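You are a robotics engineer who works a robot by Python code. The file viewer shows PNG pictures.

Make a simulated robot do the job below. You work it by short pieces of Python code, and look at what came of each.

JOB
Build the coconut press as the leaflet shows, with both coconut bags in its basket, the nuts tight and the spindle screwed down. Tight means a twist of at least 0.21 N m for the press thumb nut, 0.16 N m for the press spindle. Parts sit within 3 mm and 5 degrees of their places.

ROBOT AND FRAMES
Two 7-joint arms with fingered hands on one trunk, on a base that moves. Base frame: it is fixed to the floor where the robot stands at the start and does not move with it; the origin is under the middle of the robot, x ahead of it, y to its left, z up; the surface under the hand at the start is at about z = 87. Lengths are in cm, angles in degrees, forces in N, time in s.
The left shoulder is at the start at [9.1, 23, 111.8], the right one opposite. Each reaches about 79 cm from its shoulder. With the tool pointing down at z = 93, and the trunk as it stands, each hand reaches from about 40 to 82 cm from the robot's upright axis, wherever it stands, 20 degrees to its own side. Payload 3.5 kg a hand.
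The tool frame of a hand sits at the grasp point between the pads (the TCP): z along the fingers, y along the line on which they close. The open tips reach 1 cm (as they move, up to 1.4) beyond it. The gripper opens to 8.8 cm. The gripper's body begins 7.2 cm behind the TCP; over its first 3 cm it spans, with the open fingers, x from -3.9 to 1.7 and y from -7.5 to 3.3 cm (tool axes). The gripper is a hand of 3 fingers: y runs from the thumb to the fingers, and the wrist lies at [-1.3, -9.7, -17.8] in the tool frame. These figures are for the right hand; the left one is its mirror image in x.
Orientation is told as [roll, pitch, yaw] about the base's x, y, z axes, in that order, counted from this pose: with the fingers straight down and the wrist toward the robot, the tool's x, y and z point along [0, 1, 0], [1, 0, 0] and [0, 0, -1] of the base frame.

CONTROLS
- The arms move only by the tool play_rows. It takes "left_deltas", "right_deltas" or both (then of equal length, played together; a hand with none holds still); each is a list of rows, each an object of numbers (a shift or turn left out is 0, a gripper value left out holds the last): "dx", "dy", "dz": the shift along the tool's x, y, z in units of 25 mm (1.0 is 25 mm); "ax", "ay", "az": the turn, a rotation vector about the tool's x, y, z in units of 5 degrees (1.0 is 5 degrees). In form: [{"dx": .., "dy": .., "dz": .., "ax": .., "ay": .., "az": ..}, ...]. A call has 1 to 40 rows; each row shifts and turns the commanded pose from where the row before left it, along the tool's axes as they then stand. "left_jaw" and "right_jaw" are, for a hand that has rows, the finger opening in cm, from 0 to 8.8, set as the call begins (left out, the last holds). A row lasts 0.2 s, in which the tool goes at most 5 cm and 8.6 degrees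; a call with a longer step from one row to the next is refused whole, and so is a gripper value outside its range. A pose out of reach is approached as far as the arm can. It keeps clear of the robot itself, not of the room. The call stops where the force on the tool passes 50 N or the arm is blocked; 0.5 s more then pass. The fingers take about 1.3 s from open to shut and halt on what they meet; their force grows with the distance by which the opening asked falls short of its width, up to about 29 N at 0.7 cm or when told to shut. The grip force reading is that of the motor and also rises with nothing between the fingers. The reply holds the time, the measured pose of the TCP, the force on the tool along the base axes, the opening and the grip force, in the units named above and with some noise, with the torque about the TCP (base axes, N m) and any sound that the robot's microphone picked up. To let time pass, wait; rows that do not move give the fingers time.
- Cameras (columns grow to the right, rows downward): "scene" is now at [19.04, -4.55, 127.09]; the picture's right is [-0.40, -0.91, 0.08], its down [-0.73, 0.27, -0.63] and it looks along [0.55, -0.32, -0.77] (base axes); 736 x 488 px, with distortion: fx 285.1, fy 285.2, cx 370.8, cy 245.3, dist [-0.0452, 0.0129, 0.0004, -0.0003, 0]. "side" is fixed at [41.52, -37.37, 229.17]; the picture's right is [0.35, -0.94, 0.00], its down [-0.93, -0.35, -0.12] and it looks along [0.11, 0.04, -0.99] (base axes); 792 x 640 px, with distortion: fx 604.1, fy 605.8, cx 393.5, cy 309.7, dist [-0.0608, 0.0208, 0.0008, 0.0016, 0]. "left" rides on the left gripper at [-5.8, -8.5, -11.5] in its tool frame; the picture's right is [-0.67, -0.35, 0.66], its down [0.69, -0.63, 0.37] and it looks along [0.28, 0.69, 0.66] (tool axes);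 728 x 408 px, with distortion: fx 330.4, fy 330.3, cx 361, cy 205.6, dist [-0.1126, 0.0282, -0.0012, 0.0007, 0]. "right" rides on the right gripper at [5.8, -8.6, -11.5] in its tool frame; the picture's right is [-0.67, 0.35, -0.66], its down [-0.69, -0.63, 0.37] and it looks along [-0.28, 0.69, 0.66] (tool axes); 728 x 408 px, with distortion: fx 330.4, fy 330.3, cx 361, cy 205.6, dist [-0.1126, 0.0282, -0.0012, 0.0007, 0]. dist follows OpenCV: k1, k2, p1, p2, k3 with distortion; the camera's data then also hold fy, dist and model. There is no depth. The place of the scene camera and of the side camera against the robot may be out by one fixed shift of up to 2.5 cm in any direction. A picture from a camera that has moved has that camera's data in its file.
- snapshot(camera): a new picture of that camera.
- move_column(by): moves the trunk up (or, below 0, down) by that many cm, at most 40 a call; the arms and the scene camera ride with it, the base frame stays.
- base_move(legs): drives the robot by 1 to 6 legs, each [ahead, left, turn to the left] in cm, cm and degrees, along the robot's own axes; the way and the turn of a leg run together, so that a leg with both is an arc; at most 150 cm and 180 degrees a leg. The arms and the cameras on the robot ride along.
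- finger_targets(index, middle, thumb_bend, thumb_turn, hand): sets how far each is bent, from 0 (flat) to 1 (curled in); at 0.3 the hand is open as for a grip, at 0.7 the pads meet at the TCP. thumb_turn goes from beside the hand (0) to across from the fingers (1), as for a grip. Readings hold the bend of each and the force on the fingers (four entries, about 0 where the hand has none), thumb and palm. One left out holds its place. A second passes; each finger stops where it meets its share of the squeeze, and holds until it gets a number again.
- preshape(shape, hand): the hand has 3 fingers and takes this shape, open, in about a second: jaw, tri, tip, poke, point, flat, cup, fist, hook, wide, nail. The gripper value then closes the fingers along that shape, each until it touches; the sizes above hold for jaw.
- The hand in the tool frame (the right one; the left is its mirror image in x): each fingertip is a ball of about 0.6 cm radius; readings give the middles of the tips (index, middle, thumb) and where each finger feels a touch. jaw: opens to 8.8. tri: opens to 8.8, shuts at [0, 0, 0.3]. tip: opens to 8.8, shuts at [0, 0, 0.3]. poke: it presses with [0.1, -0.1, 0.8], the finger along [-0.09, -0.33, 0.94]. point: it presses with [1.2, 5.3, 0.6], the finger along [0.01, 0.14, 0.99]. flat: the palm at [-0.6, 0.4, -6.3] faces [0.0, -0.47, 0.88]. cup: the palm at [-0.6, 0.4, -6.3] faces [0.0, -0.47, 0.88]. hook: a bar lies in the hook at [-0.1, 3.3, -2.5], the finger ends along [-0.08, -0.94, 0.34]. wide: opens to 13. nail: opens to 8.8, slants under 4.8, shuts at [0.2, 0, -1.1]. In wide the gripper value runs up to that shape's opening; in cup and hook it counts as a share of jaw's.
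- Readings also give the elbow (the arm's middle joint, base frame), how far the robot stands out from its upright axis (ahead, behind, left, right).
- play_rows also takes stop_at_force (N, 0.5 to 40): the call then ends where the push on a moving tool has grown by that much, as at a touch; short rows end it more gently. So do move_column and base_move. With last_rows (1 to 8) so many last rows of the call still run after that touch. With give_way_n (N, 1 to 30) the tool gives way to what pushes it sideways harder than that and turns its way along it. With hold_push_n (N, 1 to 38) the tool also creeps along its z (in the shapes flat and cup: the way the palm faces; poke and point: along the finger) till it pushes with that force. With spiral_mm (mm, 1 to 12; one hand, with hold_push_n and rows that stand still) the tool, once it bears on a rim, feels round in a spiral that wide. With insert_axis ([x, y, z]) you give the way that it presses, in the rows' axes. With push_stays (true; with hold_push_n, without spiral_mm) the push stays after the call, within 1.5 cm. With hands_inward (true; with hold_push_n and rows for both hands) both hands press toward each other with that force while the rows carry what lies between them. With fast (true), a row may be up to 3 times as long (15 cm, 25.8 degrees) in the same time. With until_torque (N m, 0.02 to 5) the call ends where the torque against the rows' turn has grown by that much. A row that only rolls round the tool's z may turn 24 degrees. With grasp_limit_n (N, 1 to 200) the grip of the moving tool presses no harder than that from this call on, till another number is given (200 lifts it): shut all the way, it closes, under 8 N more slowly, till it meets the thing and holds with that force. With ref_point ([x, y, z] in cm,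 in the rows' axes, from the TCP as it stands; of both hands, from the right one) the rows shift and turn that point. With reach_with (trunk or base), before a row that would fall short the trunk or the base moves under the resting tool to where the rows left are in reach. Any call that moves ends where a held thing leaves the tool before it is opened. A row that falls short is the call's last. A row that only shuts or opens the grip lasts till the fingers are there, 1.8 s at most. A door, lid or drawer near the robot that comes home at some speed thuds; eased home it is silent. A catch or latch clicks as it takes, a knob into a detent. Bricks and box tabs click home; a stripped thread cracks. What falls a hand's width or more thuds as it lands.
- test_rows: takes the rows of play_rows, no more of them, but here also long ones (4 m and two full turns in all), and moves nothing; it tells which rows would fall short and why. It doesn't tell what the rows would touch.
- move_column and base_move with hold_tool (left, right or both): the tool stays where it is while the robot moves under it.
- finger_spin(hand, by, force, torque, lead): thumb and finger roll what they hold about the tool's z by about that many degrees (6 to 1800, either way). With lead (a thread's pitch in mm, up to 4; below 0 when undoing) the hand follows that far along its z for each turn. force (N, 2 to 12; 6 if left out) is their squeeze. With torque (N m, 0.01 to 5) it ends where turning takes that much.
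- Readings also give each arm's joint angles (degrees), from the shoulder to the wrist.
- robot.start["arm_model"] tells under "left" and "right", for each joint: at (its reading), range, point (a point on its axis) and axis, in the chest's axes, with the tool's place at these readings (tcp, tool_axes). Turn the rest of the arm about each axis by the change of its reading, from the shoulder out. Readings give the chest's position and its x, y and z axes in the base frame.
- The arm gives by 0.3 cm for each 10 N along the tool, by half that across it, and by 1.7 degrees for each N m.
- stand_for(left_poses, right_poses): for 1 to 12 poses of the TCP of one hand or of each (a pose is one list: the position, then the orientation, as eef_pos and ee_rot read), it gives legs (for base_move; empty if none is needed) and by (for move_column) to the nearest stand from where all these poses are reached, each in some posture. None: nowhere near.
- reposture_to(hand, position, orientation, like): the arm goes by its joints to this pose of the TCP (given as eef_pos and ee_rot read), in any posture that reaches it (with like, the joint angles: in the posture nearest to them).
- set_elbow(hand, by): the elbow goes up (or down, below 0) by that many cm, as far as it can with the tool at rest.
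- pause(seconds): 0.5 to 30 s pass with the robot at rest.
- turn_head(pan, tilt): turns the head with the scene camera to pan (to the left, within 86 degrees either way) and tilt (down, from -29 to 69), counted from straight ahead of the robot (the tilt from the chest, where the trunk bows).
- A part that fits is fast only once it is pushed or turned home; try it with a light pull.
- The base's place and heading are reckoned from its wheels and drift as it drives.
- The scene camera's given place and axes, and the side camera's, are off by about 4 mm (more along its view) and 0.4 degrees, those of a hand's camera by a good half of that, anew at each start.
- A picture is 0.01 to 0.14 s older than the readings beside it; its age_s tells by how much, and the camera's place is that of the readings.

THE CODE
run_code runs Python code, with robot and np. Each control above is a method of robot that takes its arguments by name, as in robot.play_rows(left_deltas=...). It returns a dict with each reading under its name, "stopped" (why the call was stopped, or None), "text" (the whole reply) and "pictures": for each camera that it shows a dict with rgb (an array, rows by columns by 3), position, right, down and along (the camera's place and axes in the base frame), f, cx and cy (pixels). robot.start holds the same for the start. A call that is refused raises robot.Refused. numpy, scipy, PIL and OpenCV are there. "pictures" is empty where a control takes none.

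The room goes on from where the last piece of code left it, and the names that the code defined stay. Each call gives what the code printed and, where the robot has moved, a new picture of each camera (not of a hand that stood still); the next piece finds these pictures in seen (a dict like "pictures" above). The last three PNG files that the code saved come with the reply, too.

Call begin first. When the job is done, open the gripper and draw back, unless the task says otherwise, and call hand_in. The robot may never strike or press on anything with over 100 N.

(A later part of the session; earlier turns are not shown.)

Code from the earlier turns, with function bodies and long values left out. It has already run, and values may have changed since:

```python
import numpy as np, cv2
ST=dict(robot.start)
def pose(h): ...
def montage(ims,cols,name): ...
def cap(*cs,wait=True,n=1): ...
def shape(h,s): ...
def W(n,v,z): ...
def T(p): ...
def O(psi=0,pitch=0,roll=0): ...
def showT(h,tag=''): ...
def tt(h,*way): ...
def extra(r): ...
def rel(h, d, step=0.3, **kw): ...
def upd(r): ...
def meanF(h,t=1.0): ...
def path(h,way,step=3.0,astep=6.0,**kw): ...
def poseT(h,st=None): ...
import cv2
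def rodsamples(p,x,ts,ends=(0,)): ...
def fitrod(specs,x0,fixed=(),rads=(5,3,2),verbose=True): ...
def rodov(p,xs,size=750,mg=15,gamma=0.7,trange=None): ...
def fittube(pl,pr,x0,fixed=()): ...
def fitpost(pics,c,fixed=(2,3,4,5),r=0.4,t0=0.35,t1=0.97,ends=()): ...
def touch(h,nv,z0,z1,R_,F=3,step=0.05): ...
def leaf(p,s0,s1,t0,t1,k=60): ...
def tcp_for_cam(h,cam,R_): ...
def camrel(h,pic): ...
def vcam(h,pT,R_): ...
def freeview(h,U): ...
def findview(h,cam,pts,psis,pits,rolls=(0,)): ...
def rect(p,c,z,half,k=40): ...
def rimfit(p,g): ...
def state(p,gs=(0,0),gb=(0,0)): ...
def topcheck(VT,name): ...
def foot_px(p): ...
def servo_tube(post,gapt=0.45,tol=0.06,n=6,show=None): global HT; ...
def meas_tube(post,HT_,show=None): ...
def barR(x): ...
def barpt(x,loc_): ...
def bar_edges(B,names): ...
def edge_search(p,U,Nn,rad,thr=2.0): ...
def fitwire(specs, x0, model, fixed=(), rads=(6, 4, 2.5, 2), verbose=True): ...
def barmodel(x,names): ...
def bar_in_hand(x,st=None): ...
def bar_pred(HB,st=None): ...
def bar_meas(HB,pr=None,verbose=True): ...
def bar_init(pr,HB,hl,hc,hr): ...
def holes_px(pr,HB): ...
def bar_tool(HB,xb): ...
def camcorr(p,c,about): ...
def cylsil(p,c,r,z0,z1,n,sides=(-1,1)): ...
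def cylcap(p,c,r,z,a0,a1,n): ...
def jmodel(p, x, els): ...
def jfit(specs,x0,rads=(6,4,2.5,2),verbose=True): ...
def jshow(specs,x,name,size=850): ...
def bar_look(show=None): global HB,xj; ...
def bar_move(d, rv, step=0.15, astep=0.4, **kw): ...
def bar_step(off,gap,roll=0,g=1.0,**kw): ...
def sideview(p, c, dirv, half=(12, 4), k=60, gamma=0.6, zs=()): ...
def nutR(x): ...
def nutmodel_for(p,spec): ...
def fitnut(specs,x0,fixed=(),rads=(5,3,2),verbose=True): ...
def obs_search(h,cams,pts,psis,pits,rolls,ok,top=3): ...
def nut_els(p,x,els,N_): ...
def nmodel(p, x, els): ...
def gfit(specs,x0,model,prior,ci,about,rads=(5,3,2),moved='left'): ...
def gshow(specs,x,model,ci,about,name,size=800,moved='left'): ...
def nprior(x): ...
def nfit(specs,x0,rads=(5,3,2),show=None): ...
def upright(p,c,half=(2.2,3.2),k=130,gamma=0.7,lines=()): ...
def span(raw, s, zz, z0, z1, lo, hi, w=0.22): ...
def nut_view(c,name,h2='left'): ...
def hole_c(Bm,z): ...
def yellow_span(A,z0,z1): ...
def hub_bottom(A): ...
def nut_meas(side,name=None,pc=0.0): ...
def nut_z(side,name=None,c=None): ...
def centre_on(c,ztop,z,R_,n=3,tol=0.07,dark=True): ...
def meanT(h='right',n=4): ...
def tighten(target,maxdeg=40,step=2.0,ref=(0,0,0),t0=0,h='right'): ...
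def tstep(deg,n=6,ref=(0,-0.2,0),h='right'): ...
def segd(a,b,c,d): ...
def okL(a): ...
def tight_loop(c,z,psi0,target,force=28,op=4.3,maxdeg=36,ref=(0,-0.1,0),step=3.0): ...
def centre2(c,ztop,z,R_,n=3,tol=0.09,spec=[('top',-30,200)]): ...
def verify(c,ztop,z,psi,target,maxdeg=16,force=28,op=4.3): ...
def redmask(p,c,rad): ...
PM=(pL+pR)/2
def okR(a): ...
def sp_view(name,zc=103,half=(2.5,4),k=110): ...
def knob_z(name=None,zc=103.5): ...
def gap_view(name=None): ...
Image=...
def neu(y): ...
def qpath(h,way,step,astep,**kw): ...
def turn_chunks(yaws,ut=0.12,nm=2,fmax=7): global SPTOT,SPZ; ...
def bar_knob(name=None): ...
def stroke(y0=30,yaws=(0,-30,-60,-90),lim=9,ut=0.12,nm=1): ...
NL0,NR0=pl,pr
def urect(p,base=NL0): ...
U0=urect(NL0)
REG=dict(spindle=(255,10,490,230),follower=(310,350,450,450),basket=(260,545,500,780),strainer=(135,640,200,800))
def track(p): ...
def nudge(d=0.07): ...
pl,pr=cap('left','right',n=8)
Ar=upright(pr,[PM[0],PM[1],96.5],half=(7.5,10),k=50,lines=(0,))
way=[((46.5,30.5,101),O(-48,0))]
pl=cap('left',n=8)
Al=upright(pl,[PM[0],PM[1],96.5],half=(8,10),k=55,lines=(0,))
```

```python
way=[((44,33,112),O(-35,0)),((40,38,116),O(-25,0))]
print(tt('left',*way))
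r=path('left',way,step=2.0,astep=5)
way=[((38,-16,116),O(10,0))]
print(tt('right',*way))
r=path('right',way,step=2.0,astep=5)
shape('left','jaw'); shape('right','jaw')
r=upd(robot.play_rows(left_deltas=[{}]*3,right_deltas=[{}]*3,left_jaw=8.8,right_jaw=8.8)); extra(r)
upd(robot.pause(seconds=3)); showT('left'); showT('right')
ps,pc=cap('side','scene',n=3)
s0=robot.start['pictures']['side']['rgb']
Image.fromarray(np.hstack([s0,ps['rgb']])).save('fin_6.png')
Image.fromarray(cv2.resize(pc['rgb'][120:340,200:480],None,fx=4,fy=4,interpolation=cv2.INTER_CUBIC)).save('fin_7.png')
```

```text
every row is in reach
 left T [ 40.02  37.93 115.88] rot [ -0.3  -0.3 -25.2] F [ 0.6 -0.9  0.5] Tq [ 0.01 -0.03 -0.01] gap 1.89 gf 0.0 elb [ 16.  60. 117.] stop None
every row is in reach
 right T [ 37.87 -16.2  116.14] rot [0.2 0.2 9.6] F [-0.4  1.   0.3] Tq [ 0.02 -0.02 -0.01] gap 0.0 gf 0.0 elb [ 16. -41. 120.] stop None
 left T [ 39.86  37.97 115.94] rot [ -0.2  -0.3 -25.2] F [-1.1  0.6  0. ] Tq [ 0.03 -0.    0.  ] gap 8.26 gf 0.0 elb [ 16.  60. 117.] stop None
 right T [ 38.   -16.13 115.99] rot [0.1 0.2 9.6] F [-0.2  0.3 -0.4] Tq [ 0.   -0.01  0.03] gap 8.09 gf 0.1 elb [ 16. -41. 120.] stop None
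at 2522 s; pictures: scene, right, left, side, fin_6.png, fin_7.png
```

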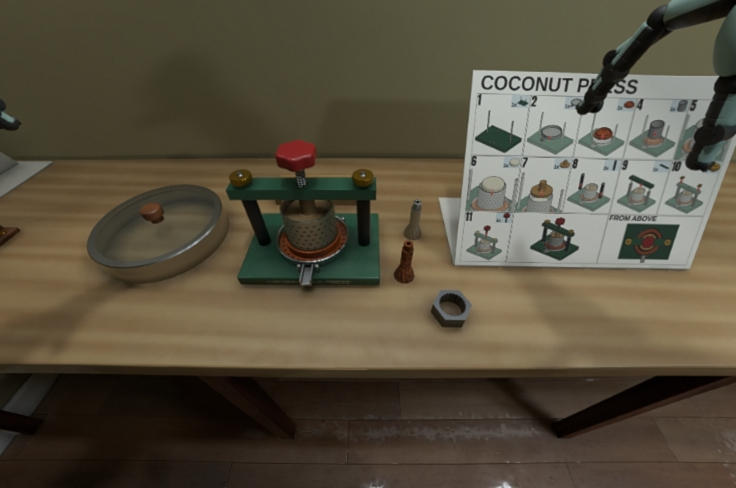

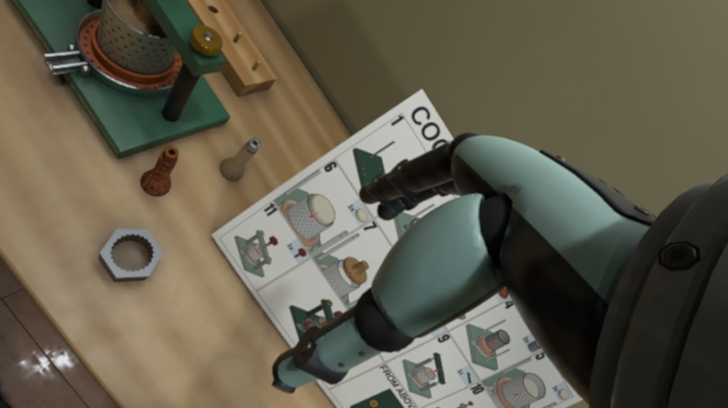

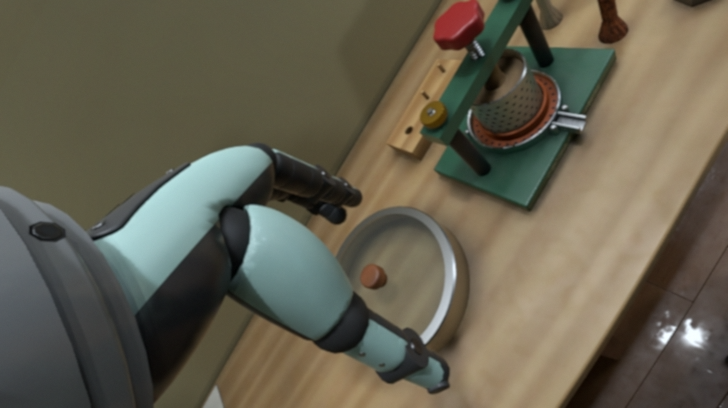

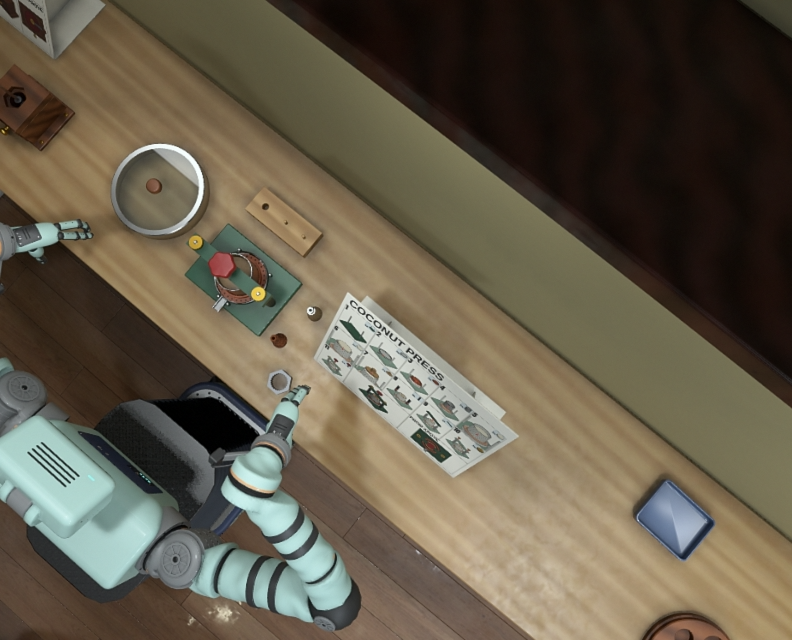

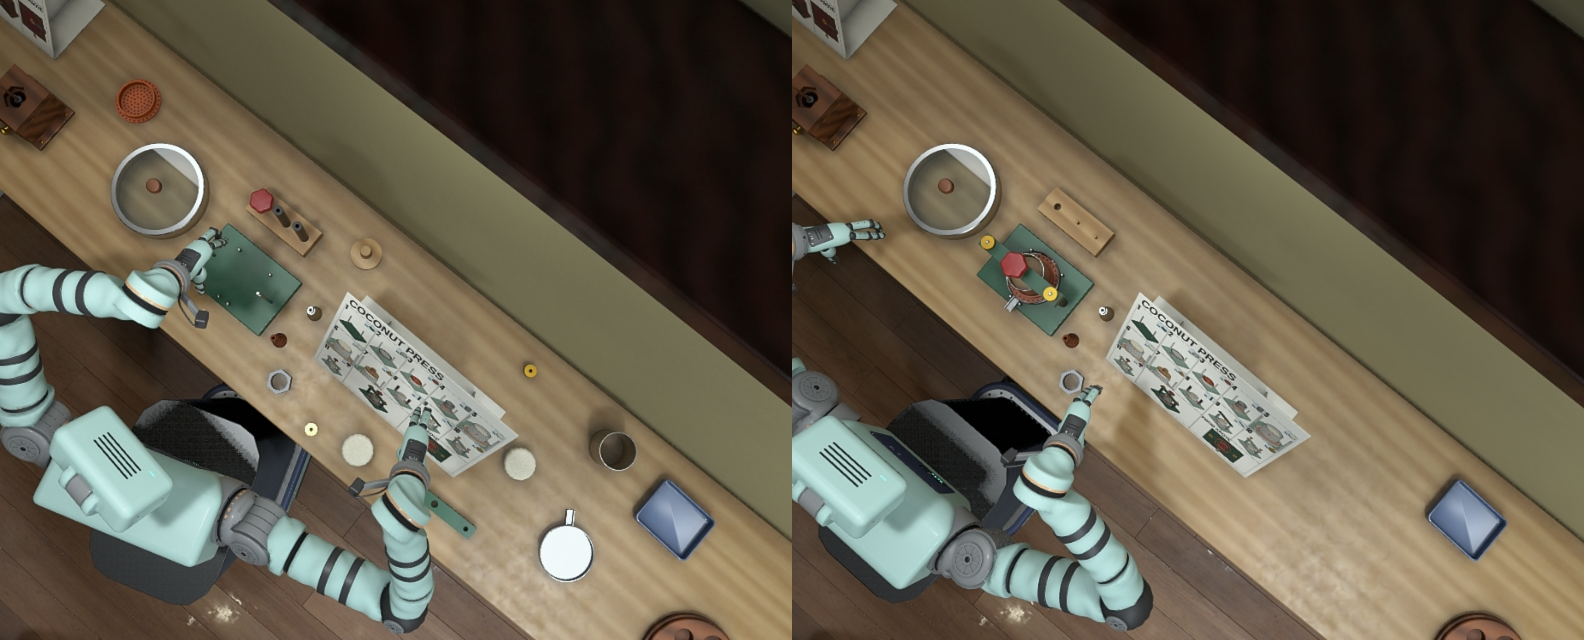

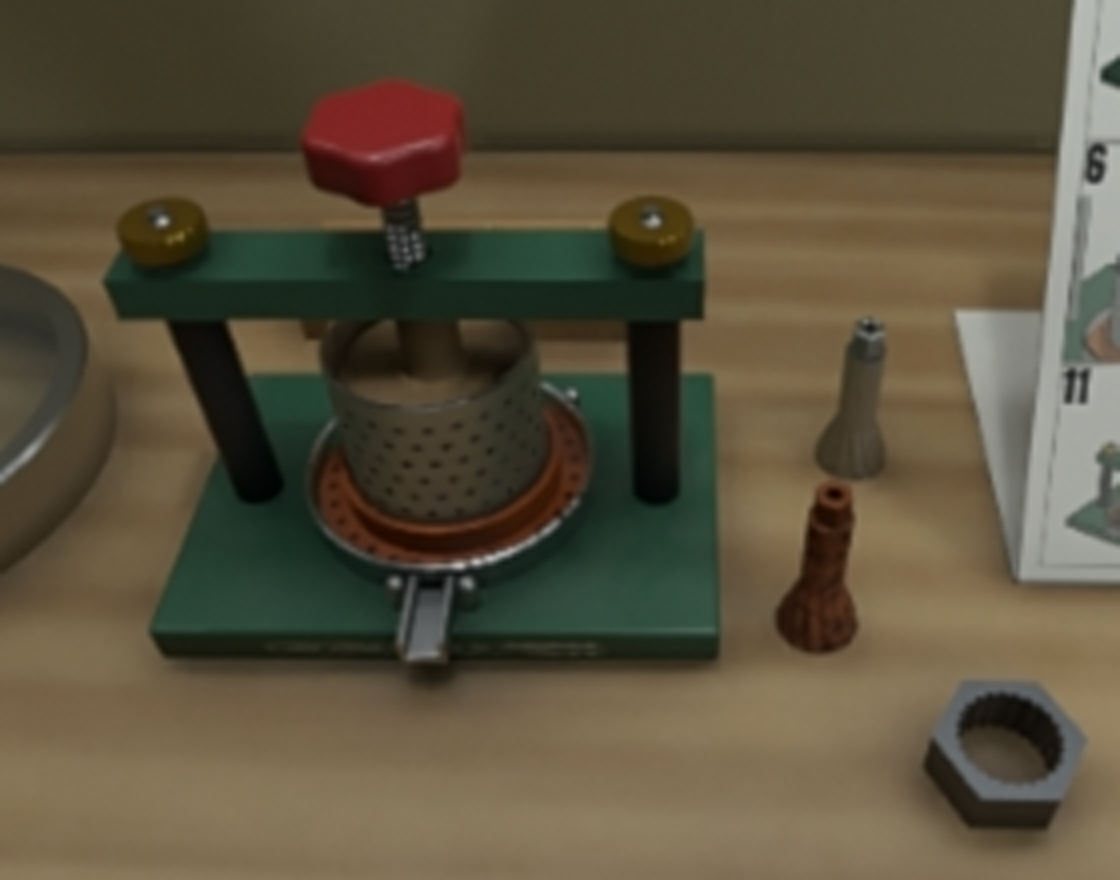

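Request:
hand_in()

```text
Handed in.
```

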